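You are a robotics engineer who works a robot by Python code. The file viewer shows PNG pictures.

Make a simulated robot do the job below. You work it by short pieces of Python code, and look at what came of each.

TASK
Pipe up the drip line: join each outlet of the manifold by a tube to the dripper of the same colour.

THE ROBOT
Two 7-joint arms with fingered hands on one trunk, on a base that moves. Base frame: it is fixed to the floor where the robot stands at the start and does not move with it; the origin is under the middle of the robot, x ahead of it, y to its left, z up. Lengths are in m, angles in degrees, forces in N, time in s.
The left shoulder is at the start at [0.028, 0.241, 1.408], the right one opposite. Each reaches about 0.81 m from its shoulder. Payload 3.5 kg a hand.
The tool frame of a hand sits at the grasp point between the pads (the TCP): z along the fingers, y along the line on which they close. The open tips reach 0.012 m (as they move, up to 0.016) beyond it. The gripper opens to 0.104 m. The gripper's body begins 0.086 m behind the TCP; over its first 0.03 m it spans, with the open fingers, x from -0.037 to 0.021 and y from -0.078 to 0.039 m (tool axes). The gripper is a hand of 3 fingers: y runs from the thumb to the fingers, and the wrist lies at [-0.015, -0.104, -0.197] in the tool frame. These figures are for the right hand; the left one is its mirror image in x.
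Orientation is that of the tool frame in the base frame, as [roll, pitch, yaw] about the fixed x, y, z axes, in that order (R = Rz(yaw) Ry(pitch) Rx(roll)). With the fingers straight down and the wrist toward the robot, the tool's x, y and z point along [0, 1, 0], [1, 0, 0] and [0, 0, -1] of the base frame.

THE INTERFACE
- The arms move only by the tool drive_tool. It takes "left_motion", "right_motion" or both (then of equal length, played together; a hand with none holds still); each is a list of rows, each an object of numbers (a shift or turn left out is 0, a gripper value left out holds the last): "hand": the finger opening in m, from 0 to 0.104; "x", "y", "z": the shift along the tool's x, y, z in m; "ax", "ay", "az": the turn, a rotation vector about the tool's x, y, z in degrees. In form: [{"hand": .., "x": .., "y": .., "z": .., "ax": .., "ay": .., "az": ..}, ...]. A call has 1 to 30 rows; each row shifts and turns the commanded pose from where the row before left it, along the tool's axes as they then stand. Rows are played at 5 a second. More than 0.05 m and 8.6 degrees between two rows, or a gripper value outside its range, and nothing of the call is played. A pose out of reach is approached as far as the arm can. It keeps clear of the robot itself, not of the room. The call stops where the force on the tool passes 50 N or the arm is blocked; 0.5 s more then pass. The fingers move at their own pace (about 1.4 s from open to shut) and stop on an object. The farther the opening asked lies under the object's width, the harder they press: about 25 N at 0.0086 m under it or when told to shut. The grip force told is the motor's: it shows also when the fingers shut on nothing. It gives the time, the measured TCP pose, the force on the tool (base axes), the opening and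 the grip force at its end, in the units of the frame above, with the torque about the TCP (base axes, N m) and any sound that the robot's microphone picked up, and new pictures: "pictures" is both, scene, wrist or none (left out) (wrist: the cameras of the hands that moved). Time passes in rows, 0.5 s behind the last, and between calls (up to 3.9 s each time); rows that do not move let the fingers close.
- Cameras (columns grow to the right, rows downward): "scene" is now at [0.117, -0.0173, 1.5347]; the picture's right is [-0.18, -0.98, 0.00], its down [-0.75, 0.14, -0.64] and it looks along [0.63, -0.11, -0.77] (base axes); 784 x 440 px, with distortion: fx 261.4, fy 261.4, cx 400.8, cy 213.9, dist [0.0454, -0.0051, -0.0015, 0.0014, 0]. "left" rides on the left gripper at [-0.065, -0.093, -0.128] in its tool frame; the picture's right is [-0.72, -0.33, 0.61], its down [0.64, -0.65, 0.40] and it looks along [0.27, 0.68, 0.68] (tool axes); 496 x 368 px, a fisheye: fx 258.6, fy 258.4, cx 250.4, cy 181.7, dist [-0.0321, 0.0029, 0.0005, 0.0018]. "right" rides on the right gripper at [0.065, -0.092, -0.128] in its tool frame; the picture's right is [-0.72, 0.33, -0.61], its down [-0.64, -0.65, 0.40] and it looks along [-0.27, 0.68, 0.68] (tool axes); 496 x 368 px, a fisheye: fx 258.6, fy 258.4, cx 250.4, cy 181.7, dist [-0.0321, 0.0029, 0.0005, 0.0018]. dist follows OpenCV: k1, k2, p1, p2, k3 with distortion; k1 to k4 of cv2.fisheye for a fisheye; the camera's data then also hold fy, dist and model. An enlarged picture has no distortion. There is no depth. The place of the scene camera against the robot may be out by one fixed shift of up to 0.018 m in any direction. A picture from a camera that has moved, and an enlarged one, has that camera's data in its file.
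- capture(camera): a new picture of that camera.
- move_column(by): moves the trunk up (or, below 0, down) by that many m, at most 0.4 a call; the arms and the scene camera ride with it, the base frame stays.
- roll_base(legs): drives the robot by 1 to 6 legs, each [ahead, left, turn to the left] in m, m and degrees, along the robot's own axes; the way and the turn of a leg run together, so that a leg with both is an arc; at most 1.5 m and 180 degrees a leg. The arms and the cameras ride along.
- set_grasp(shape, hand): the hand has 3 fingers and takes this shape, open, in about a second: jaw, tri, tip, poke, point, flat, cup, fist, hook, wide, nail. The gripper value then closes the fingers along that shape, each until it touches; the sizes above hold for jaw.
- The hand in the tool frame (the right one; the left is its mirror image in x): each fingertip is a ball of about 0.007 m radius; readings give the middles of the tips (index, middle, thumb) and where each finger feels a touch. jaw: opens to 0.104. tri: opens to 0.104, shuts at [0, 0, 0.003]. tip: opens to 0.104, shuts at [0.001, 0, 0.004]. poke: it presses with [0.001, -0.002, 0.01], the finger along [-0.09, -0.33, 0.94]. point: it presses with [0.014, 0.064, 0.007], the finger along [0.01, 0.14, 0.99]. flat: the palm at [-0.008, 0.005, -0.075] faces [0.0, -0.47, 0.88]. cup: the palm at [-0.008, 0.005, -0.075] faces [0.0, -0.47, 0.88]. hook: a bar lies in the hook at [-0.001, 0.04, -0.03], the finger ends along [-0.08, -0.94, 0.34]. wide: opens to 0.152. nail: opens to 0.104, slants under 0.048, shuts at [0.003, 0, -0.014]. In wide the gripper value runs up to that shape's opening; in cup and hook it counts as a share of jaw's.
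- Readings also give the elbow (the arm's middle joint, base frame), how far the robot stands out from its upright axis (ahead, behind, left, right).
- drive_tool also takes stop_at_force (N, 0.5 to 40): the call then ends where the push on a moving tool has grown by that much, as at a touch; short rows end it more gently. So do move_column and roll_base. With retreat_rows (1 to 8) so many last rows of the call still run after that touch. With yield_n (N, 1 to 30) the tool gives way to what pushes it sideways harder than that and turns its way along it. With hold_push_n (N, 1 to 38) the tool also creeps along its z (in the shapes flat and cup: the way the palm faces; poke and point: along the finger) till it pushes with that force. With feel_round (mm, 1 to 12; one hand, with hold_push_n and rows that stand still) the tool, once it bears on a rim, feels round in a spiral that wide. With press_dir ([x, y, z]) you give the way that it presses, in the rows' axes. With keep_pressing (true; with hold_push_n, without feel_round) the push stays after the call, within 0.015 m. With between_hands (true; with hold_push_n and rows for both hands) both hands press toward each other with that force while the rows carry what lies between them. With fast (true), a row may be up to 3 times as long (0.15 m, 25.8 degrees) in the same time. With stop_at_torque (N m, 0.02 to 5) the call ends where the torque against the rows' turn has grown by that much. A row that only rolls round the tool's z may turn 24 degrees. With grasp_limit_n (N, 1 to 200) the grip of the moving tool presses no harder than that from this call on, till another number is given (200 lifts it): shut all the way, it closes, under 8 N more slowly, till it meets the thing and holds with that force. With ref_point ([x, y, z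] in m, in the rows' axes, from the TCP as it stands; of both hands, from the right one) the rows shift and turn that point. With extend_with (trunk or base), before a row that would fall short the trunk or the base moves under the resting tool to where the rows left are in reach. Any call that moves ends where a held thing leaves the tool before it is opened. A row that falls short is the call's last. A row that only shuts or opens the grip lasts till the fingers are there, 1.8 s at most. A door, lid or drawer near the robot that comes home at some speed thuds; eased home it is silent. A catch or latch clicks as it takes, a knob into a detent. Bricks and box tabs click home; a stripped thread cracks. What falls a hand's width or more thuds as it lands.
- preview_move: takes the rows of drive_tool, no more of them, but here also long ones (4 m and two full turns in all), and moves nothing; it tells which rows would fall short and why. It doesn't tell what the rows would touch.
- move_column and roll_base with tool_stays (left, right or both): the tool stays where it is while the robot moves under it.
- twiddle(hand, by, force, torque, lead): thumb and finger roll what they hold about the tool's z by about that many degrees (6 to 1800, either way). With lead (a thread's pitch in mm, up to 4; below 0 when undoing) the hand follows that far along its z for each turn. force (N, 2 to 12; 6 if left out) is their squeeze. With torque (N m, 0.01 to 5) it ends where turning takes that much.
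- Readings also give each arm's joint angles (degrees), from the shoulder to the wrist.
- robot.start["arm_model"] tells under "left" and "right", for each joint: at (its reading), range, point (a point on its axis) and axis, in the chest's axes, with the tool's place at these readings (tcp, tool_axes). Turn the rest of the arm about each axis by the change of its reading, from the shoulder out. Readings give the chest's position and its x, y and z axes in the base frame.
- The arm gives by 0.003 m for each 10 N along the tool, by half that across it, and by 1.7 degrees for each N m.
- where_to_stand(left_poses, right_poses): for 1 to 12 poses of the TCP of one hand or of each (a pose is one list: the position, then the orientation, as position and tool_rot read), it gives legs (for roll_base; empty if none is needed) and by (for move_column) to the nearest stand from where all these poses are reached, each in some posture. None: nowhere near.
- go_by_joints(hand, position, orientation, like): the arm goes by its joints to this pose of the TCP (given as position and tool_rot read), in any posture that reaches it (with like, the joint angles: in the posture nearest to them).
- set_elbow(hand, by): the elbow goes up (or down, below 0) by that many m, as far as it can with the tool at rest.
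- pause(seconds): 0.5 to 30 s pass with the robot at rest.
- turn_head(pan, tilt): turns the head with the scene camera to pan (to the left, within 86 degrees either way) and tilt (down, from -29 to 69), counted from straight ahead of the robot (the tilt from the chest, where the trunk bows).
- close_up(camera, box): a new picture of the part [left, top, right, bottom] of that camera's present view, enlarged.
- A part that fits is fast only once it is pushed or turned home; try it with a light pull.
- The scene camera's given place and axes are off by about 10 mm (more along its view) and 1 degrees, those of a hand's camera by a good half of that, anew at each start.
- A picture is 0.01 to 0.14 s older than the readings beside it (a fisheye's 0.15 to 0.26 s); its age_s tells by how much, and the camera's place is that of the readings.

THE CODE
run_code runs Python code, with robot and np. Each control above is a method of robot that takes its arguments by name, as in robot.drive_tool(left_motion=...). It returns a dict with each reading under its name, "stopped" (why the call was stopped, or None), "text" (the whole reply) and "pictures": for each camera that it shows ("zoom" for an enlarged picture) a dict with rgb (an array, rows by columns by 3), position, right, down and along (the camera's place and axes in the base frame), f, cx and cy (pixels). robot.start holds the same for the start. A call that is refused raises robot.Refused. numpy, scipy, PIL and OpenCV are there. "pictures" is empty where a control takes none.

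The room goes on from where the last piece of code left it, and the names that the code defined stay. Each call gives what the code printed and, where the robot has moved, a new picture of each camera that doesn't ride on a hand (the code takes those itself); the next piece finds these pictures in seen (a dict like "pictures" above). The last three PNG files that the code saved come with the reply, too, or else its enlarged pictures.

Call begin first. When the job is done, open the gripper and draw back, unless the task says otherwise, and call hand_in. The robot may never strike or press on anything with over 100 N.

Request:
begin()

```text
The code runs in /workdir/runs/start0.
t: 0.0
left_position: [0.5673, 0.0282, 1.2367]
left_tool_rot: [180.0, 0.0, 90.0]
left_wrist_force: [-0.3, 0.2, -0.2]
left_wrist_torque: [0.0, 0.0, -0.01]
left_gripper_width: 0.1036
left_grasp_force: 0.1
left_shape: jaw
left_fingertips: [[-0.0059, 0.0589, 0.0029], [0.0107, 0.0586, 0.004], [0.0008, -0.0589, 0.0026]]
left_joint angles: [62.5, -1.1, -39.2, 81.4, 14.5, -100.9, 39.8]
left_elbow: [0.3012, 0.2176, 1.2825]
right_position: [0.3134, -0.3527, 1.1291]
right_tool_rot: [180.0, 0.0, 90.0]
right_wrist_force: [-0.6, 0.9, -0.9]
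right_wrist_torque: [0.03, 0.01, 0.0]
right_gripper_width: 0.1034
right_grasp_force: 0.0
right_shape: jaw
right_fingertips: [[0.0058, 0.0583, 0.0034], [-0.0117, 0.0588, 0.0047], [0.0003, -0.059, 0.0017]]
right_joint angles: [-4.5, 111.9, -29.2, 143.5, 24.4, -39.7, 90.4]
right_elbow: [0.0619, -0.5242, 1.5051]
trunk travel left (down, up): [-0.502, 0.252]
robot x, y, heading: [0.0013, 0.0004, 0.0]
stands out: [0.643, 0.24, 0.304, 0.601]
chest position: [0.008, -0.0012, 1.4088]
chest axes: [[0.9998, 0.0, -0.0221], [0.0, 1.0, 0.0], [0.0221, 0.0, 0.9998]]
head pan, tilt: [-10.2, 50.0]
at 0 s; pictures: scene
```

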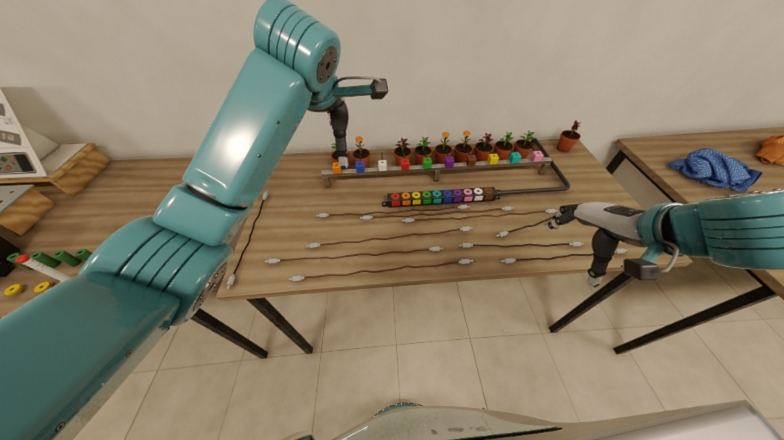

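```python
print(robot.start.keys())
print(robot.start['arm_model'])
p=robot.start['pictures']['scene']
print({k:v for k,v in p.items() if k!='rgb'})
from PIL import Image
r=robot.close_up(camera='scene',box=[310,110,590,230]); Image.fromarray(r['pictures']['zoom']['rgb']).save('a.png')
print({k:v for k,v in r['pictures']['zoom'].items() if k!='rgb'})
r=robot.close_up(camera='scene',box=[210,170,450,305]); Image.fromarray(r['pictures']['zoom']['rgb']).save('b.png')
r=robot.close_up(camera='scene',box=[420,170,660,305]); Image.fromarray(r['pictures']['zoom']['rgb']).save('c.png')
```

```text
dict_keys(['stopped', 'text', 't', 'left_position', 'left_tool_rot', 'left_wrist_force', 'left_wrist_torque', 'left_gripper_width', 'left_grasp_force', 'left_shape', 'left_fingertips', 'left_joint angles', 'left_elbow', 'right_position', 'right_tool_rot', 'right_wrist_force', 'right_wrist_torque', 'right_gripper_width', 'right_grasp_force', 'right_shape', 'right_fingertips', 'right_joint angles', 'right_elbow', 'trunk travel left (down, up)', 'robot x, y, heading', 'stands out', 'chest position', 'chest axes', 'head pan, tilt', 'pictures', 'arm_model'])
{'left': {'at': [62.51, -1.11, -39.25, 81.37, 14.5, -100.89, 39.78], 'range': [[-66.0, 170.0], [-23.0, 147.0], [-147.0, 147.0], [2.0, 144.0], [-164.0, 164.0], [-115.0, 115.0], [-172.0, 172.0]], 'point': [[0.02, 0.1735, 0.0], [0.02, 0.2405, 0.0], [0.1002, 0.2388, -0.0418], [0.2974, 0.2165, -0.1193], [0.3635, 0.1627, -0.0805], [0.4536, 0.0437, 0.036], [0.4876, 0.0437, -0.0072]], 'axis': [[0.0, -1.0, 0.0], [0.4616, 0.0, 0.8871], [-0.8869, 0.0195, 0.4615], [-0.3054, -0.7743, -0.5543], [-0.4757, 0.6283, -0.6156], [-0.5022, -0.7685, -0.3964], [-0.6193, -0.0002, 0.7852]], 'slides': [False, False, False, False, False, False, False], 'tcp': [0.5623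, 0.0287, -0.1589], 'tool_axes': [[-0.0002, 1.0, 0.0001], [0.9998, 0.0002, 0.0221], [0.0221, 0.0001, -0.9998]]}, 'right': {'at': [-4.52, 111.86, -29.21, 143.55, 24.36, -39.65, 90.43], 'range': [[-66.0, 170.0], [-23.0, 147.0], [-147.0, 147.0], [2.0, 144.0], [-164.0, 164.0], [-115.0, 115.0], [-172.0, 172.0]], 'point': [[0.02, -0.1735, 0.0], [0.02, -0.2405, 0.0], [0.0226, -0.3245, 0.0336], [0.0528, -0.5257, 0.097], [0.1147, -0.4888, 0.0372], [0.2041, -0.3679, -0.0779], [0.2381, -0.3679, -0.1211]], 'axis': [[0.0, -1.0, 0.0], [-0.9969, 0.0, 0.0787], [0.0293, -0.9281, 0.3711], [0.5503, 0.3249, 0.7692], [0.4722, 0.6386, -0.6076], [0.7853, 0.0083, 0.619], [0.619, 0.0007, -0.7854]], 'slides': [False, False, False, False, False, False, False], 'tcp': [0.3128, -0.3527, -0.2728], 'tool_axes': [[-0.0011, 1.0, 0.0], [0.9998, 0.0011, 0.0218], [0.0218, 0.0, -0.9998]]}}
{'position': array([ 0.117 , -0.0173,  1.5347]), 'right': array([-0.1766, -0.9843,  0.    ]), 'down': array([-0.754 ,  0.1353, -0.6428]), 'along': array([ 0.6327, -0.1135, -0.7661]), 'f': 261.4, 'cx': 400.8, 'cy': 213.9, 'fy': 261.4, 'dist': array([ 0.0454, -0.0051, -0.0015,  0.0014,  0.    ]), 'model': 'radial', 'age_s': 0.093}
{'position': array([ 0.117 , -0.0173,  1.5347]), 'right': array([-0.1766, -0.9843,  0.    ]), 'down': array([-0.754 ,  0.1353, -0.6428]), 'along': array([ 0.6327, -0.1135, -0.7661]), 'f': 744.9, 'cx': 257.6, 'cy': 345.2, 'age_s': 0.093}
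at 0 s; pictures: a.png, b.png, c.png
```

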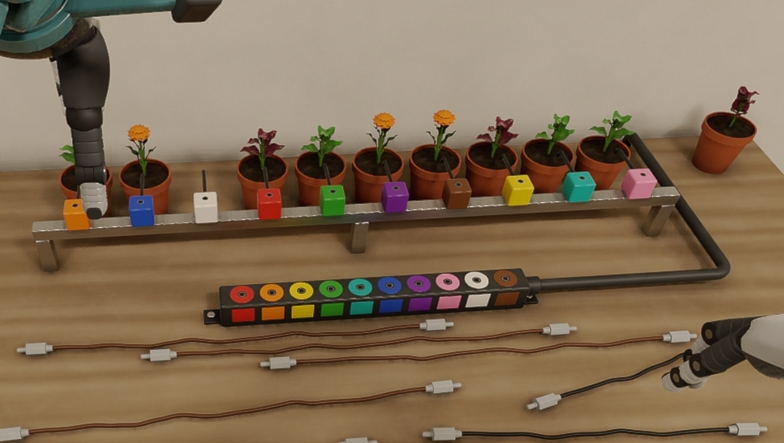

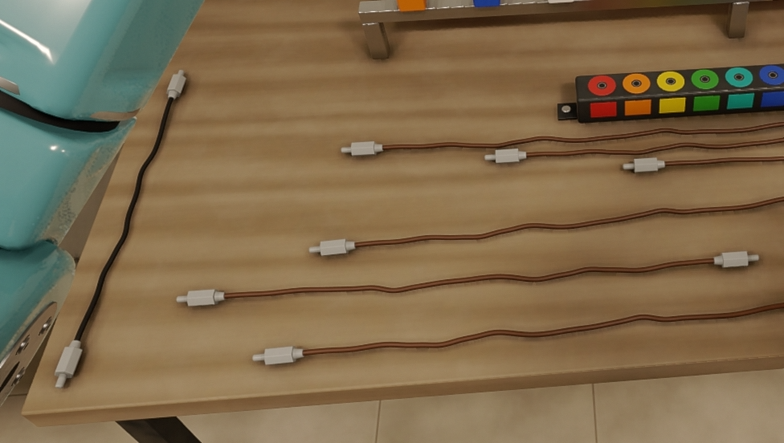

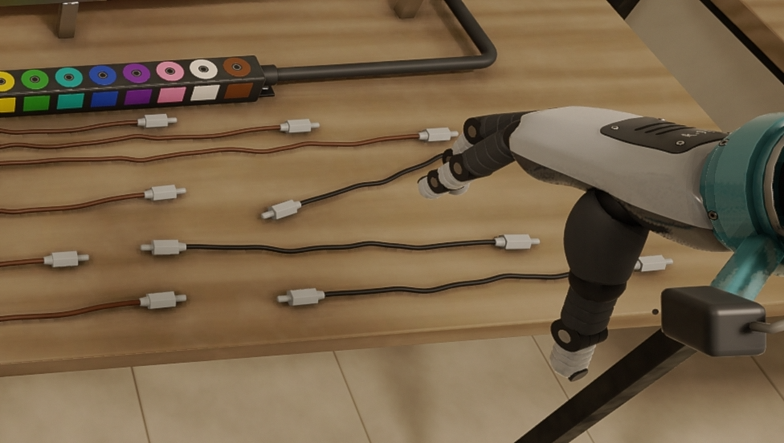

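```python
import time, cv2
from scipy.spatial.transform import Rotation as Rot
from PIL import Image, ImageDraw
np.set_printoptions(precision=4,suppress=True,linewidth=160)
S={'last':robot.start}
def upd(r):
    if 'left_position' in r: S['last']=r
    return r
def pose(h,r=None):
    r=r or S['last']
    return np.array(r[h+'_position'],float), Rot.from_euler('xyz',r[h+'_tool_rot'],degrees=True).as_matrix()
def ray(p,uv):
    uv=np.array(uv,float).reshape(-1,1,2)
    K=np.array([[p['f'],0,p['cx']],[0,p.get('fy',p['f']),p['cy']],[0,0,1.]])
    if 'dist' in p and p.get('model')=='radial':
        n=cv2.undistortPoints(uv,K,np.array(p['dist'],float)).reshape(-1,2)
    elif 'dist' in p:
        n=cv2.fisheye.undistortPoints(uv,K,np.array(p['dist'],float)[:4]).reshape(-1,2)
    else:
        n=(uv.reshape(-1,2)-[p['cx'],p['cy']])/p['f']
    d=n[:,:1]*p['right']+n[:,1:]*p['down']+p['along']
    return d/np.linalg.norm(d,axis=1,keepdims=True)
def onz(p,uv,z):
    d=ray(p,uv); o=np.array(p['position'])
    return (o+d*((z-o[2])/d[:,2])[:,None]).squeeze()
def proj(p,X):
    X=np.array(X,float).reshape(-1,3)-p['position']
    c=np.stack([X@p['right'],X@p['down'],X@p['along']],1)
    K=np.array([[p['f'],0,p['cx']],[0,p.get('fy',p['f']),p['cy']],[0,0,1.]])
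    if 'dist' in p and p.get('model')=='radial':
        u,_=cv2.projectPoints(c.reshape(-1,1,3),np.zeros(3),np.zeros(3),K,np.array(p['dist'],float))
    elif 'dist' in p:
        u,_=cv2.fisheye.projectPoints(c.reshape(-1,1,3),np.zeros(3),np.zeros(3),K,np.array(p['dist'],float)[:4])
    else:
        u=c[:,:2]/c[:,2:]*p['f']+[p['cx'],p['cy']]
    return u.reshape(-1,2).squeeze()
def tri(obs):
    A=np.zeros((3,3));b=np.zeros(3)
    for p,uv in obs:
        d=ray(p,uv)[0];M=np.eye(3)-np.outer(d,d);A+=M;b+=M@p['position']
    X=np.linalg.solve(A,b)
    return X,[np.linalg.norm(np.cross(X-p['position'],ray(p,uv)[0])) for p,uv in obs]
def save(p,n,s=1):
    im=Image.fromarray(p['rgb'] if isinstance(p,dict) else p)
    if s!=1: im=im.resize((int(im.width*s),int(im.height*s)),Image.LANCZOS)
    im.save(n)
def cap(c):
    r=robot.capture(camera=c); return r['pictures'][c]
def zoom(c,box):
    return robot.close_up(camera=c,box=[int(round(b)) for b in box])['pictures']['zoom']
r=robot.capture(camera='left'); print(r['text'])
pl=r['pictures']['left']; pr=cap('right')
print({k:v for k,v in pl.items() if k!='rgb'})
save(pl,'a.png',2);save(pr,'b.png',2)
```

```text
taken
{'position': array([ 0.4747, -0.0374,  1.3653]), 'right': array([-0.3256, -0.7194, -0.6135]), 'down': array([-0.6525,  0.6406, -0.4048]), 'along': array([ 0.6842,  0.2685, -0.6781]), 'f': 258.6, 'cx': 250.4, 'cy': 181.7, 'fy': 258.4, 'dist': array([-0.0321,  0.0029,  0.0005,  0.0018]), 'model': 'fisheye', 'age_s': 0.229}
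at 0 s; pictures: a.png, b.png
```

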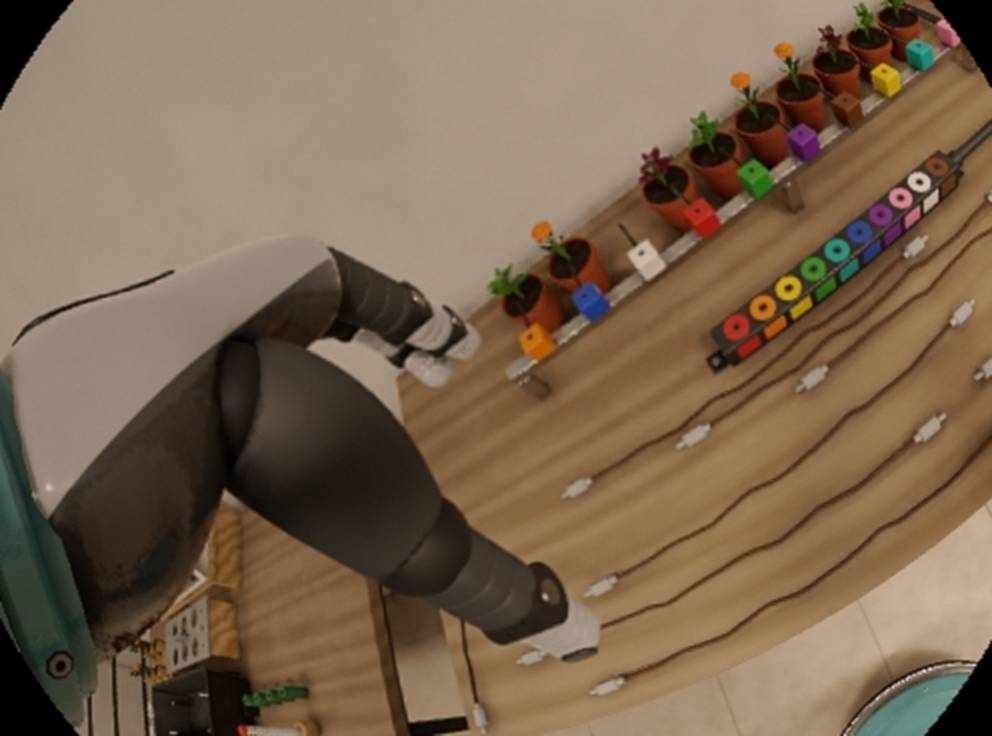

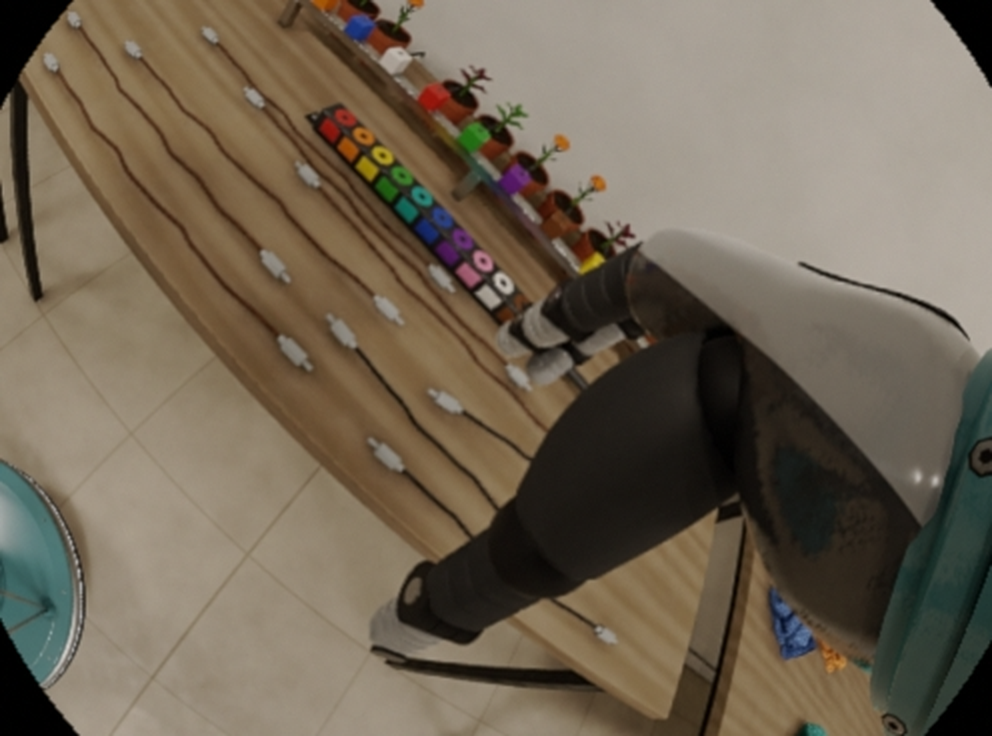

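```python
ps=robot.start['pictures']['scene']
za=zoom('scene',[310,110,590,230]); zb=zoom('scene',[210,170,450,305]); zc=zoom('scene',[420,170,660,305])
def h(u): return (np.array(u)+.5)/2-.5
print('red out',tri([(za,(241,294)),(pl,h((736,325))),(pr,h((344,118)))]))
print('white out',tri([(za,(477,280)),(pl,h((918,181))),(pr,h((504,282)))]))
print('red drip',tri([(za,(269,193)),(pl,h((702,210))),(pr,h((436,89)))]))
print('plug',tri([(zb,(278,355)),(pl,h((608,686))),(pr,h((51,62)))]))
print('plug',tri([(zb,(735,259)),(pl,h((930,428))),(pr,h((274,265)))]))
print('plug',tri([(zc,(160,193)),(pl,h((961,313))),(pr,h((387,308)))]))
```

```text
red out (array([ 0.7639, -0.1059,  0.8672]), [np.float64(0.009210058551754698), np.float64(0.01257546276933554), np.float64(0.009723775099244002)])
white out (array([ 0.7351, -0.4056,  0.865 ]), [np.float64(0.00791875132974274), np.float64(0.009805327556612578), np.float64(0.008973753622991723)])
red drip (array([ 0.8594, -0.1611,  0.9395]), [np.float64(0.005731495999918433), np.float64(0.012217158169717376), np.float64(0.010406453776506253)])
plug (array([0.5185, 0.2254, 0.8381]), [np.float64(0.011538876943333411), np.float64(0.011053911649014612), np.float64(0.008377462168429627)])
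plug (array([ 0.5395, -0.1965,  0.8369]), [np.float64(0.00840834953495869), np.float64(0.008945553049195967), np.float64(0.009465885081591711)])
plug (array([ 0.6005, -0.3153,  0.8335]), [np.float64(0.006656399335577265), np.float64(0.008961392819157034), np.float64(0.008957282256925653)])
at 0 s; pictures: 007_zoom.png, 008_zoom.png, 009_zoom.png
```

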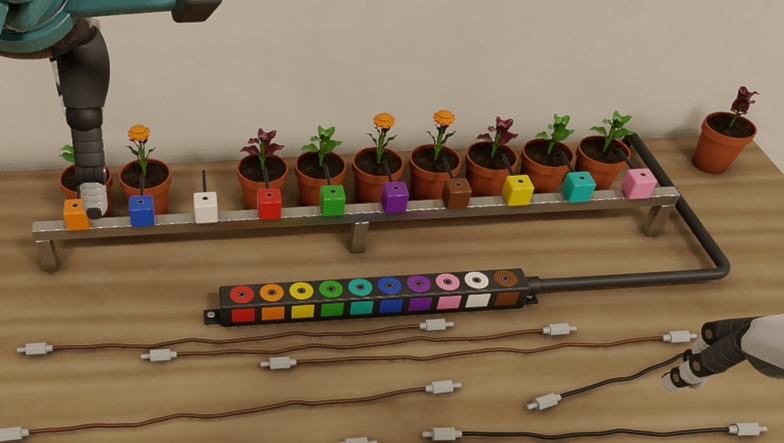

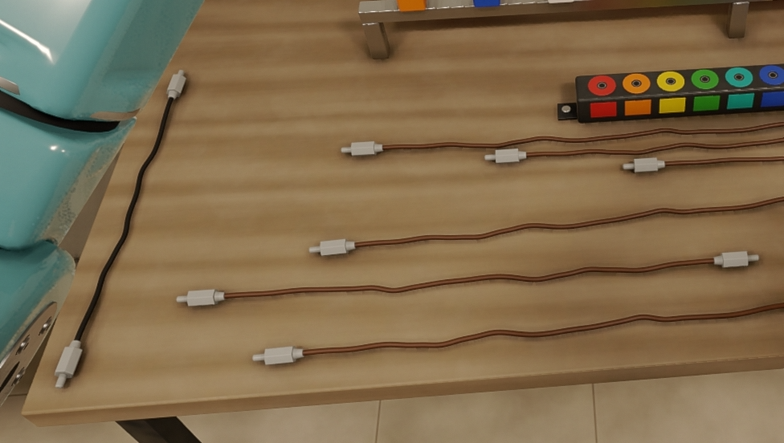

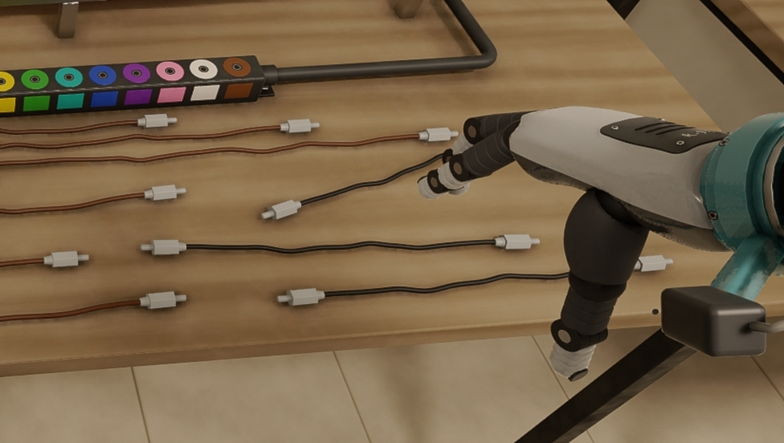

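```python
OUTC=['red','orange','yellow','green','teal','blue','purple','pink','white','brown']
DRC=['orange','blue','white','red','green','purple','brown','yellow','teal','pink']
ou=[(241,294),(271,292),(301,290),(331,289),(360,287),(389,285),(418,283),(448,282),(477,280),(505,278)]
du=[(76,203),(141,199),(205,196),(269,193),(332,189),(395,186),(457,183),(518,179),(579,176),(641,172)]
O0={c:onz(za,u,0.865) for c,u in zip(OUTC,ou)}
D0={c:onz(za,u,0.935) for c,u in zip(DRC,du)}
for c in OUTC: print(c,O0[c],D0[c],np.linalg.norm(O0[c]-D0[c]).round(3))
tubes=[((zb,(363,149)),(zc,(155,121))),((zb,(506,156)),(zc,(298,126))),((zb,(645,165)),(zc,(437,135))),((zb,(333,247)),(zc,(162,193))),((zb,(201,298)),(zb,(735,259))),((zb,(278,355)),(zc,(160,300))),
((zc,(165,247)),(zc,(516,242))),((zc,(302,297)),(zc,(652,263))),((zb,(177,85)),(zb,(69,360))),((zc,(283,209)),(ps,(575,209)))]
for a,b in tubes:
    A=onz(a[0],a[1],0.836);B=onz(b[0],b[1],0.836);print(A,B,np.linalg.norm(A-B).round(3))
for u in [(217,297),(690,264),(578,140),(280,157)]: print(onz(ps,u,0.83))

def rows_to(h,P,R,hand=None,step=0.03,astep=7.0,n=None,frm=None):
    p0,R0=frm if frm is not None else S['cmd'][h]
    P=np.array(P,float)
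    rv=Rot.from_matrix(R0.T@R).as_rotvec()
    if n is None: n=max(1,int(np.ceil(np.linalg.norm(P-p0)/step)),int(np.ceil(np.degrees(np.linalg.norm(rv))/astep)))
    rows=[];Rc=R0.copy()
    for i in range(n):
        d=Rc.T@((P-p0)/n); a=np.degrees(rv/n)
        row=dict(x=float(d[0]),y=float(d[1]),z=float(d[2]),ax=float(a[0]),ay=float(a[1]),az=float(a[2]))
        if hand is not None: row['hand']=float(hand)
        rows.append(row); Rc=Rc@Rot.from_rotvec(rv/n).as_matrix()
    return rows
S['cmd']={h_:pose(h_) for h_ in ['left','right']}
print(robot.preview_move(left_motion=rows_to('left',[0.45,0.45,1.2],pose('left')[1],n=1))['text'])
```

```text
red [ 0.7557 -0.1109  0.865 ] [ 0.8577 -0.1649  0.935 ] 0.135
orange [ 0.7525 -0.1483  0.865 ] [0.881  0.0765 0.935 ] 0.268
yellow [ 0.7492 -0.1859  0.865 ] [ 0.8289 -0.4871  0.935 ] 0.319
green [ 0.7443 -0.2233  0.865 ] [ 0.8515 -0.2455  0.935 ] 0.13
teal [ 0.7413 -0.2599  0.865 ] [ 0.8208 -0.5675  0.935 ] 0.325
blue [ 0.7382 -0.2968  0.865 ] [ 0.8745 -0.0042  0.935 ] 0.33
purple [ 0.7352 -0.3339  0.865 ] [ 0.8431 -0.3263  0.935 ] 0.129
pink [ 0.7302 -0.3717  0.865 ] [ 0.8144 -0.651   0.935 ] 0.3
white [ 0.7271 -0.4091  0.865 ] [ 0.8662 -0.0842  0.935 ] 0.36
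brown [ 0.7242 -0.4454  0.865 ] [ 0.835  -0.4066  0.935 ] 0.137
[0.7353 0.1464 0.836 ] [ 0.6871 -0.345   0.836 ] 0.494
[ 0.6992 -0.0008  0.836 ] [ 0.653  -0.4943  0.836 ] 0.496
[ 0.6618 -0.1413  0.836 ] [ 0.6148 -0.6349  0.836 ] 0.496
[0.6158 0.1733 0.836 ] [ 0.5929 -0.3202  0.836 ] 0.494
[0.5804 0.2909 0.836 ] [ 0.5345 -0.2033  0.836 ] 0.496
[0.5095 0.217  0.836 ] [ 0.476  -0.2777  0.836 ] 0.496
[ 0.5304 -0.3015  0.836 ] [ 0.476  -0.6373  0.836 ] 0.34
[ 0.4559 -0.4075  0.836 ] [ 0.4316 -0.7502  0.836 ] 0.344
[0.867  0.3527 0.836 ] [0.5369 0.3963 0.836 ] 0.333
[ 0.5526 -0.4322  0.836 ] [ 0.6085 -0.7193  0.836 ] 0.292
[0.4954 0.4252 0.83  ]
[ 0.3618 -0.9145  0.83  ]
[ 0.9822 -0.9756  0.83  ]
[1.0997 0.3282 0.83  ]
every row is in reach
left fingertips at the last pose, as now bent (base frame): [[0.507, 0.444, 1.197], [0.508, 0.461, 1.196], [0.39, 0.45, 1.198]]
at 0 s; pictures: scene
```

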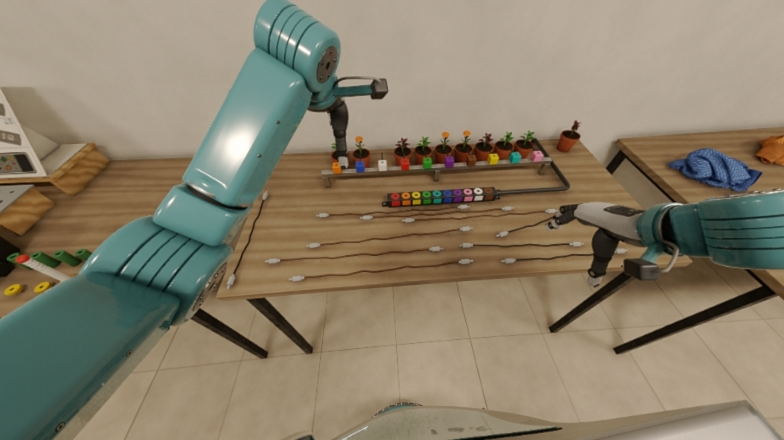

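```python
def brief(r,hs=('left','right')):
    s='t=%.1f stopped=%s'%(r['t'],r['stopped'])
    for h_ in hs:
        s+='\n %s p=%s rot=%s F=%s T=%s w=%.4f g=%.1f'%(h_,r[h_+'_position'],r[h_+'_tool_rot'],r[h_+'_wrist_force'],r[h_+'_wrist_torque'],r[h_+'_gripper_width'],r[h_+'_grasp_force'])
    return s
def sync():
    S['cmd']={h_:pose(h_) for h_ in ['left','right']}
def move(tg,hand=None,step=0.03,astep=7.0,n=None,quiet=False,hold=0,**kw):
    """tg: {hand:(P,R)}; rows start from the measured pose"""
    hand=hand or {}
    frm={h_:pose(h_) for h_ in tg}
    if n is None: n=max(len(rows_to(h_,*tg[h_],step=step,astep=astep,frm=frm[h_])) for h_ in tg)
    rows={h_:rows_to(h_,*tg[h_],hand=hand.get(h_),n=n,frm=frm[h_])+[{'x':0.0}]*hold for h_ in tg}
    n+=hold
    for i in range(0,n,30):
        r=upd(robot.drive_tool(**{h_+'_motion':rows[h_][i:i+30] for h_ in tg},**kw))
        if r['stopped']: break
    if not quiet or r['stopped']:
        print(brief(r,tuple(tg)))
        for h_ in tg:
            p,R=pose(h_); print('  err mm',((p-tg[h_][0])*1000).round(1),'deg',np.degrees(Rot.from_matrix(tg[h_][1].T@R).magnitude()).round(2))
    return r
RD=Rot.from_euler('xyz',[180,0,90],degrees=True).as_matrix()
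r=move({'left':(np.array([0.42,0.27,1.15]),RD),'right':(np.array([0.42,-0.27,1.15]),RD)})
print(r['text'])
r=upd(robot.roll_base(legs=[[0.04,-0.22,-5.5]])); print(r['text'])
r=upd(robot.turn_head(pan=0,tilt=50))
pl=cap('left');pr=cap('right');save(pl,'a.png',2);save(pr,'b.png',2)
```

```text
t=2.5 stopped=None
 left p=[0.4175, 0.2718, 1.1514] rot=[179.9, 0.0, 89.9] F=[0.2, -0.1, 0.2] T=[-0.01, 0.03, 0.0] w=0.1036 g=0.0
 right p=[0.4223, -0.2694, 1.1487] rot=[-179.9, 0.0, 90.0] F=[0.6, 0.1, 0.0] T=[0.01, 0.06, -0.02] w=0.1034 g=0.0
  err mm [-2.5  1.8  1.4] deg 0.14
  err mm [ 2.3  0.6 -1.3] deg 0.1
t: 2.5
left_position: [0.4175, 0.2718, 1.1514]
left_tool_rot: [179.9, 0.0, 89.9]
left_wrist_force: [0.2, -0.1, 0.2]
left_wrist_torque: [-0.01, 0.03, 0.0]
left_gripper_width: 0.1036
left_grasp_force: 0.0
left_shape: jaw
left_fingertips: [[-0.0059, 0.0589, 0.0029], [0.0107, 0.0586, 0.004], [0.0008, -0.0589, 0.0026]]
left_joint angles: [26.9, 53.4, -26.4, 130.6, 38.1, -88.7, 46.4]
left_elbow: [0.1333, 0.4743, 1.249]
right_position: [0.4223, -0.2694, 1.1487]
right_tool_rot: [-179.9, 0.0, 90.0]
right_wrist_force: [0.6, 0.1, 0.0]
right_wrist_torque: [0.01, 0.06, -0.02]
right_gripper_width: 0.1034
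right_grasp_force: 0.0
right_shape: jaw
right_fingertips: [[0.0058, 0.0583, 0.0034], [-0.0117, 0.0588, 0.0047], [0.0003, -0.059, 0.0017]]
right_joint angles: [-48.4, 127.5, 26.6, 129.7, 42.6, -46.1, 96.0]
right_elbow: [0.1916, -0.4724, 1.5098]
left joints allow a turn about the tool's z of: [220.0, -110.0]
right joints allow a turn about the tool's z of: [70.0, -140.0]
trunk travel left (down, up): [-0.502, 0.252]
robot x, y, heading: [0.0013, 0.0004, 0.0]
stands out: [0.498, 0.24, 0.552, 0.548]
chest position: [0.0081, -0.0012, 1.4084]
chest axes: [[0.9998, -0.0001, -0.0223], [0.0001, 1.0, 0.0], [0.0223, 0.0, 0.9998]]
head pan, tilt: [-10.2, 50.0]
t: 4.6
left_position: [0.4732, 0.0015, 1.1508]
left_tool_rot: [-179.9, 0.0, 84.4]
left_wrist_force: [0.0, -0.4, 0.8]
left_wrist_torque: [0.03, 0.0, 0.0]
left_gripper_width: 0.1036
left_grasp_force: 0.1
left_shape: jaw
left_fingertips: [[-0.0059, 0.0589, 0.0029], [0.0107, 0.0586, 0.004], [0.0008, -0.0589, 0.0026]]
left_joint angles: [27.1, 53.3, -26.5, 130.4, 38.1, -88.9, 46.3]
left_elbow: [0.2093, 0.2321, 1.2466]
right_position: [0.4221, -0.536, 1.1477]
right_tool_rot: [179.9, 0.0, 84.4]
right_wrist_force: [-0.9, -0.2, -0.2]
right_wrist_torque: [0.0, 0.0, 0.01]
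right_gripper_width: 0.1034
right_grasp_force: 0.0
right_shape: jaw
right_fingertips: [[0.0058, 0.0583, 0.0034], [-0.0117, 0.0588, 0.0047], [0.0003, -0.059, 0.0017]]
right_joint angles: [-48.4, 127.4, 26.5, 129.8, 42.5, -46.1, 96.0]
right_elbow: [0.1732, -0.7145, 1.5146]
trunk travel left (down, up): [-0.502, 0.252]
robot x, y, heading: [0.0301, -0.2286, -5.6]
stands out: [0.498, 0.24, 0.55, 0.55]
chest position: [0.0373, -0.2284, 1.4087]
chest axes: [[0.9949, -0.0979, -0.0223], [0.098, 0.9952, 0.0007], [0.0222, -0.0028, 0.9998]]
head pan, tilt: [-10.2, 50.0]
at 6 s; pictures: scene, a.png, b.png
```

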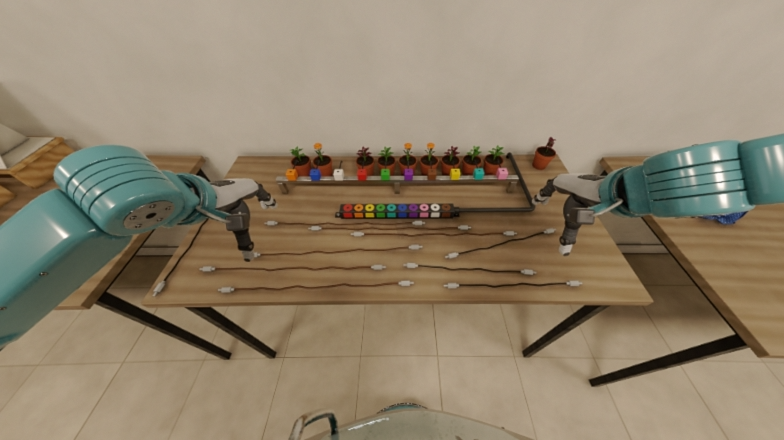

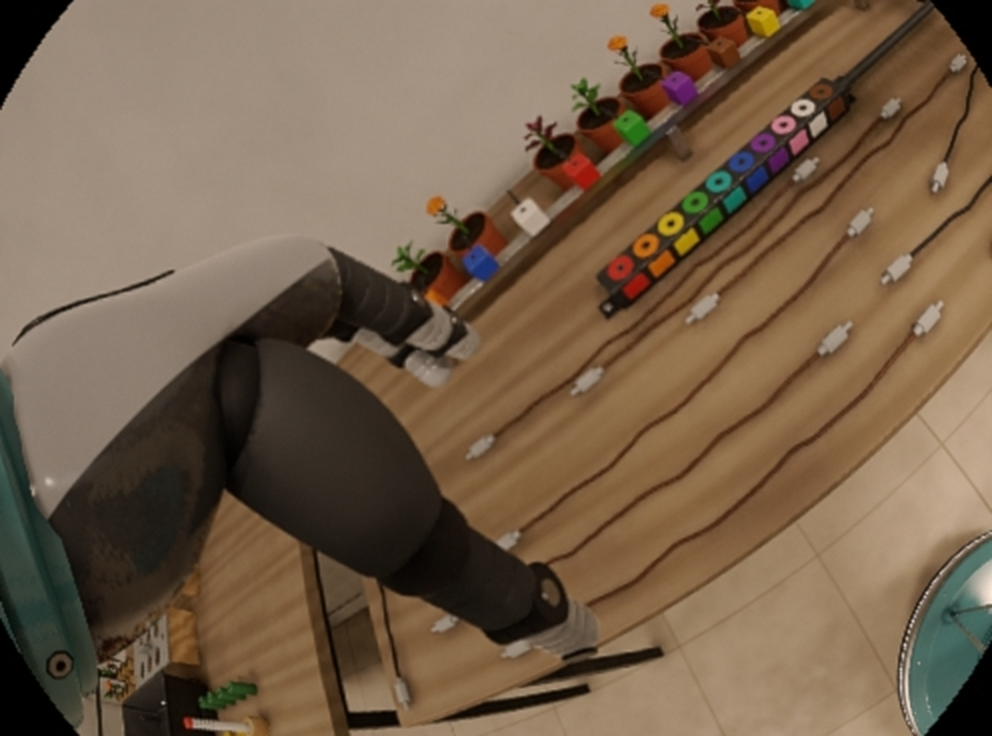

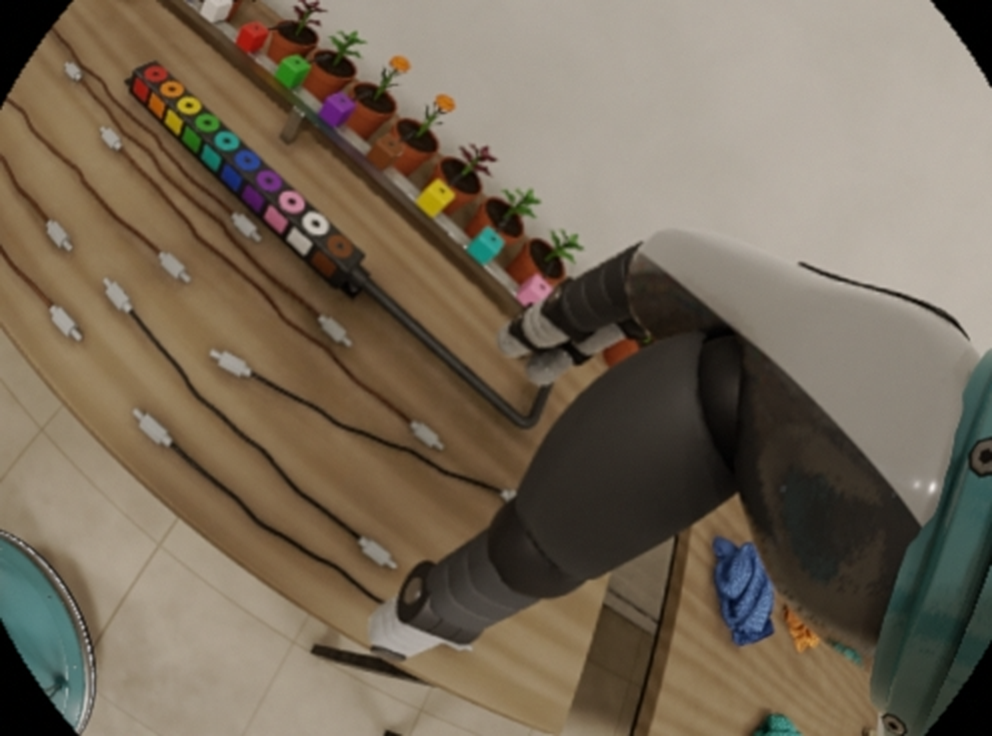

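```python
r=upd(robot.pause(seconds=1.0));print(brief(r))
for sh in ['tri','tip','nail','jaw']:
    r=upd(robot.set_grasp(shape=sh,hand='right')); print(sh,r['right_fingertips'])
    for w in [0.03,0.012,0.0]:
        r=upd(robot.drive_tool(right_motion=[{'hand':w}])); print('  ',w,r['right_gripper_width'],r['right_fingertips'])
        if w==0.012: globals()['im_'+sh]=cap('right')['rgb']; globals()['is_'+sh]=zoom('scene',[510,160,650,270])['rgb']
save(np.vstack([np.hstack([im_tri,im_tip]),np.hstack([im_nail,im_jaw])]),'a.png',1.3)
save(np.vstack([np.hstack([is_tri,is_tip]),np.hstack([is_nail,is_jaw])]),'b.png',1)
r=upd(robot.drive_tool(right_motion=[{'hand':0.1}]))
save(zoom('right',[50,130,150,230]),'c.png',1.5)
```

```text
t=6.7 stopped=None
 left p=[0.4732, 0.0019, 1.1507] rot=[-179.9, 0.0, 84.4] F=[-0.6, 0.2, -0.6] T=[0.0, 0.01, 0.01] w=0.1036 g=0.2
 right p=[0.422, -0.5357, 1.148] rot=[179.9, 0.0, 84.4] F=[0.4, -0.5, 0.6] T=[0.01, -0.01, -0.02] w=0.1034 g=0.1
tri [[0.0079, 0.0585, 0.0029], [-0.009, 0.0594, 0.0035], [0.0003, -0.059, 0.0017]]
   0.03 0.0295 [[0.0088, 0.0216, 0.0039], [-0.0089, 0.0221, 0.0038], [-0.0002, -0.0226, 0.0032]]
   0.012 0.0119 [[0.0072, 0.0084, 0.0019], [-0.0089, 0.0068, 0.0012], [0.0013, -0.0027, -0.0013]]
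   0.0 0.0 [[0.0087, 0.0042, 0.0029], [-0.0094, 0.0028, 0.0031], [-0.0002, -0.0027, 0.0022]]
tip [[0.0003, 0.0566, 0.0028], [-0.0087, -0.0053, -0.045], [-0.0008, -0.0553, 0.0026]]
   0.03 0.0274 [[-0.0003, 0.0205, 0.0041], [-0.009, -0.0037, -0.0462], [-0.0005, -0.0213, 0.0025]]
   0.012 0.0119 [[0.0005, 0.0094, 0.0031], [-0.0091, -0.0044, -0.0478], [-0.0007, -0.0124, 0.002]]
   0.0 0.0 [[0.0017, 0.0039, 0.0039], [-0.0095, -0.0039, -0.0489], [0.0004, -0.0052, 0.002]]
nail [[-0.0005, 0.0516, 0.0046], [-0.0091, -0.0042, -0.0476], [0.0, -0.0539, 0.0025]]
   0.03 0.0297 [[0.0017, 0.0214, -0.0142], [-0.0091, -0.0042, -0.0476], [0.0022, -0.0233, -0.015]]
   0.012 0.0115 [[0.0027, 0.0133, -0.0134], [-0.0083, -0.0044, -0.0475], [0.0029, -0.0143, -0.0158]]
   0.0 0.0001 [[0.0036, 0.0041, -0.0126], [-0.0083, -0.0044, -0.0475], [0.0017, -0.0075, -0.0135]]
jaw [[0.0063, 0.0574, 0.0032], [-0.0114, 0.0551, 0.0055], [0.0008, -0.0578, 0.0025]]
   0.03 0.0296 [[0.0061, 0.0193, 0.0026], [-0.0113, 0.0208, 0.0031], [0.0009, -0.0193, 0.0028]]
   0.012 0.0102 [[0.0063, 0.0121, 0.0042], [-0.0107, 0.0122, 0.0039], [0.0009, -0.0132, 0.003]]
   0.0 0.0001 [[0.0066, 0.005, 0.0038], [-0.0105, 0.0049, 0.0031], [-0.0007, -0.0037, 0.0028]]
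at 29 s; pictures: scene, a.png, b.png, c.png
```

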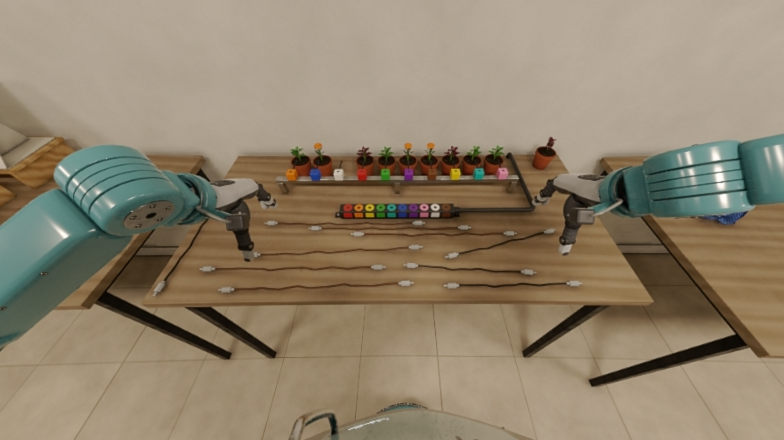

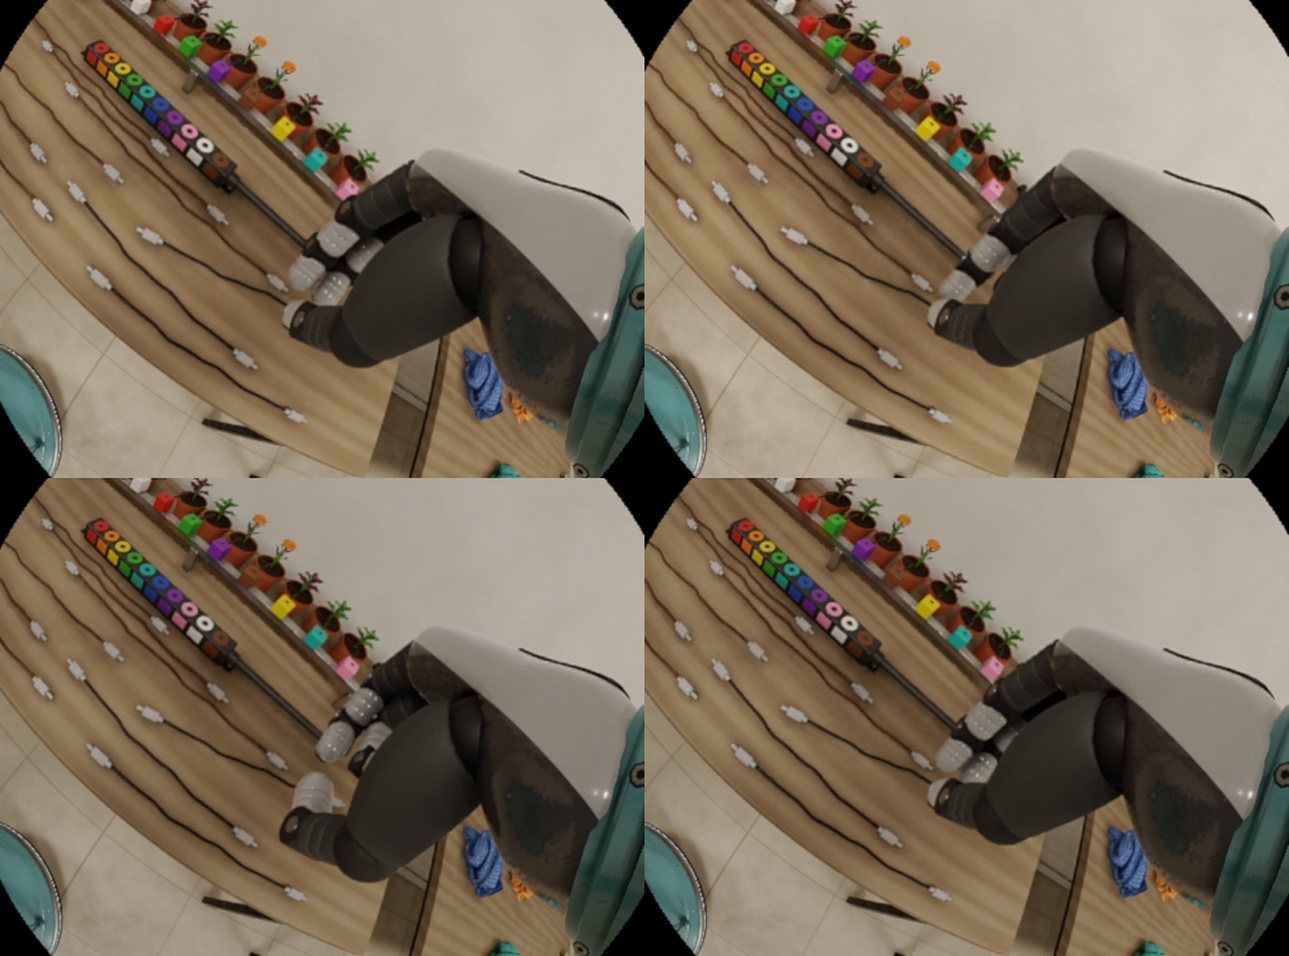

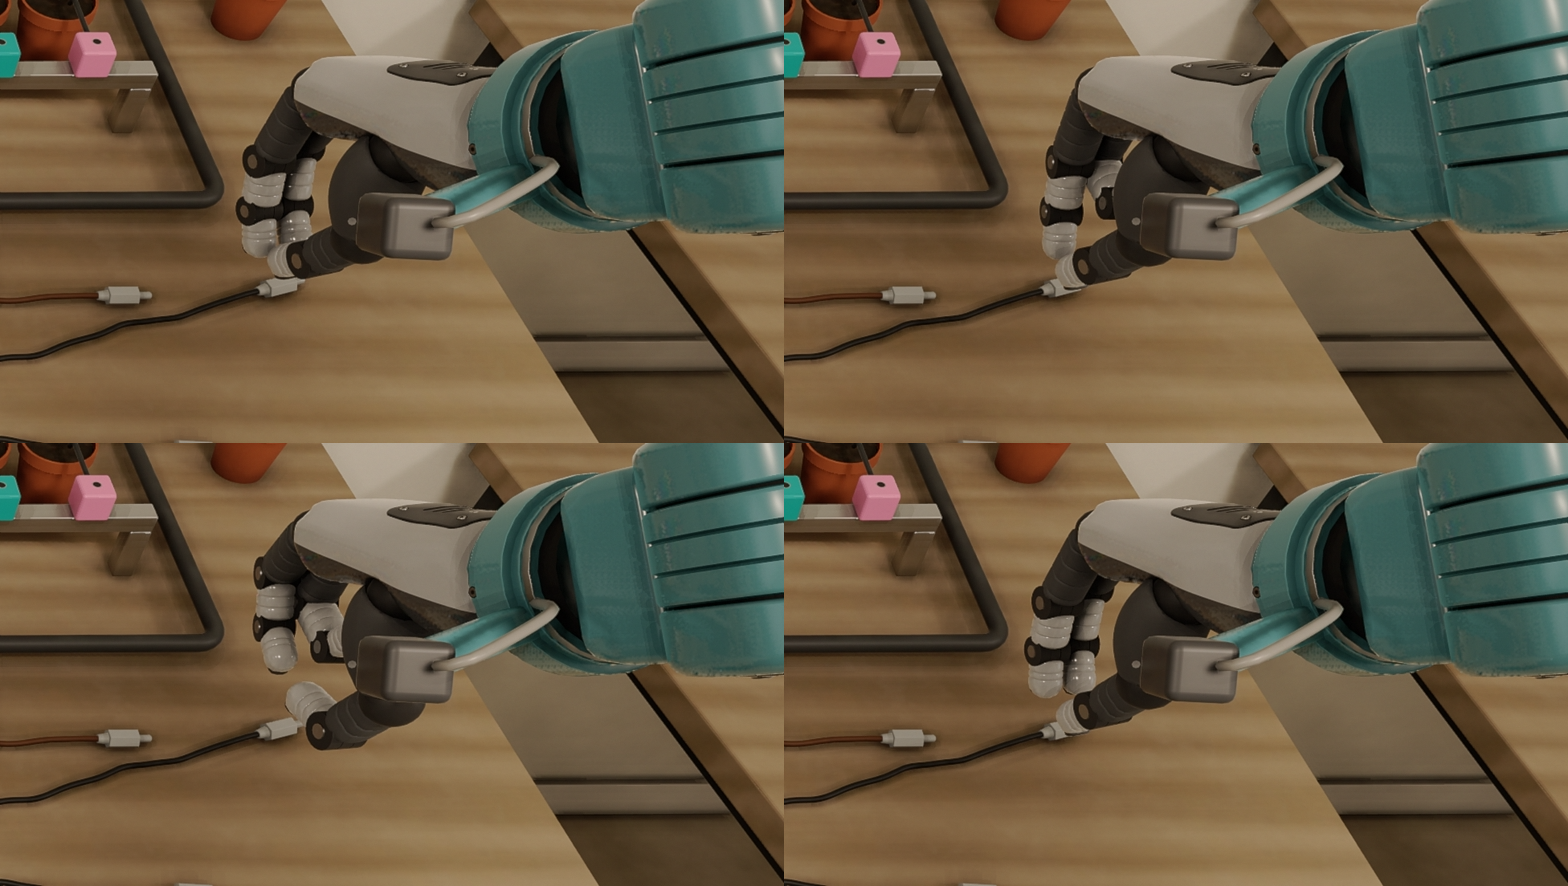

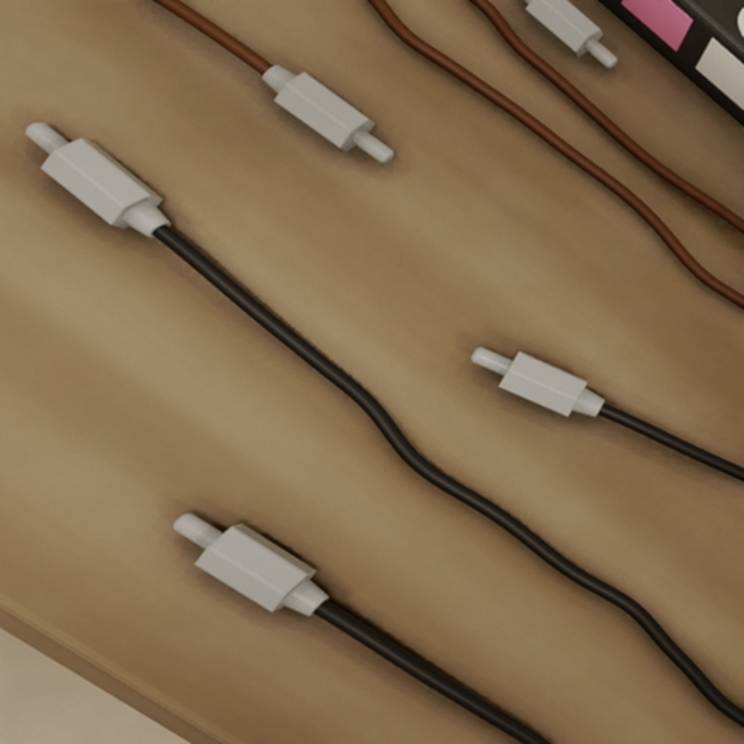

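```python
for h_ in ['left','right']: upd(robot.set_grasp(shape='tip',hand=h_))
r=upd(robot.move_column(by=-0.10,tool_stays='both')); print(r['text'])
r=upd(robot.turn_head(pan=0,tilt=69)); save(r['pictures']['scene'],'a.png',1.5)
save(cap('left'),'b.png',2)
r=upd(robot.turn_head(pan=0,tilt=45))
```

```text
t: 33.4
left_position: [0.4726, 0.0024, 1.151]
left_tool_rot: [-179.9, 0.0, 84.4]
left_wrist_force: [-0.6, 0.6, -0.2]
left_wrist_torque: [0.0, 0.03, -0.01]
left_gripper_width: 0.1039
left_grasp_force: 0.1
left_shape: tip
left_fingertips: [[-0.0006, 0.0584, 0.0025], [0.0088, -0.0039, -0.0471], [0.0008, -0.0589, 0.0026]]
left_joint angles: [45.1, 52.0, -21.2, 134.2, 52.3, -106.2, 47.6]
left_elbow: [0.2658, 0.2227, 1.1807]
right_position: [0.4226, -0.537, 1.1496]
right_tool_rot: [179.9, 0.0, 84.5]
right_wrist_force: [-0.2, 0.5, 0.2]
right_wrist_torque: [-0.02, -0.05, 0.03]
right_gripper_width: 0.0919
right_grasp_force: 0.0
right_shape: tip
right_fingertips: [[0.0004, 0.0578, 0.0028], [-0.0089, -0.004, -0.0463], [-0.0005, -0.0604, 0.0021]]
right_joint angles: [-22.8, 126.5, 23.6, 133.7, 68.4, -47.7, 79.2]
right_elbow: [0.1297, -0.7139, 1.4655]
trunk travel left (down, up): [-0.402, 0.352]
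robot x, y, heading: [0.0302, -0.2289, -5.6]
stands out: [0.488, 0.24, 0.548, 0.552]
chest position: [0.0514, -0.2289, 1.3091]
chest axes: [[0.9934, -0.0978, -0.0605], [0.0979, 0.9952, 0.0], [0.0602, -0.006, 0.9982]]
head pan, tilt: [-0.1, 50.0]
at 37 s; pictures: scene, a.png, b.png
```

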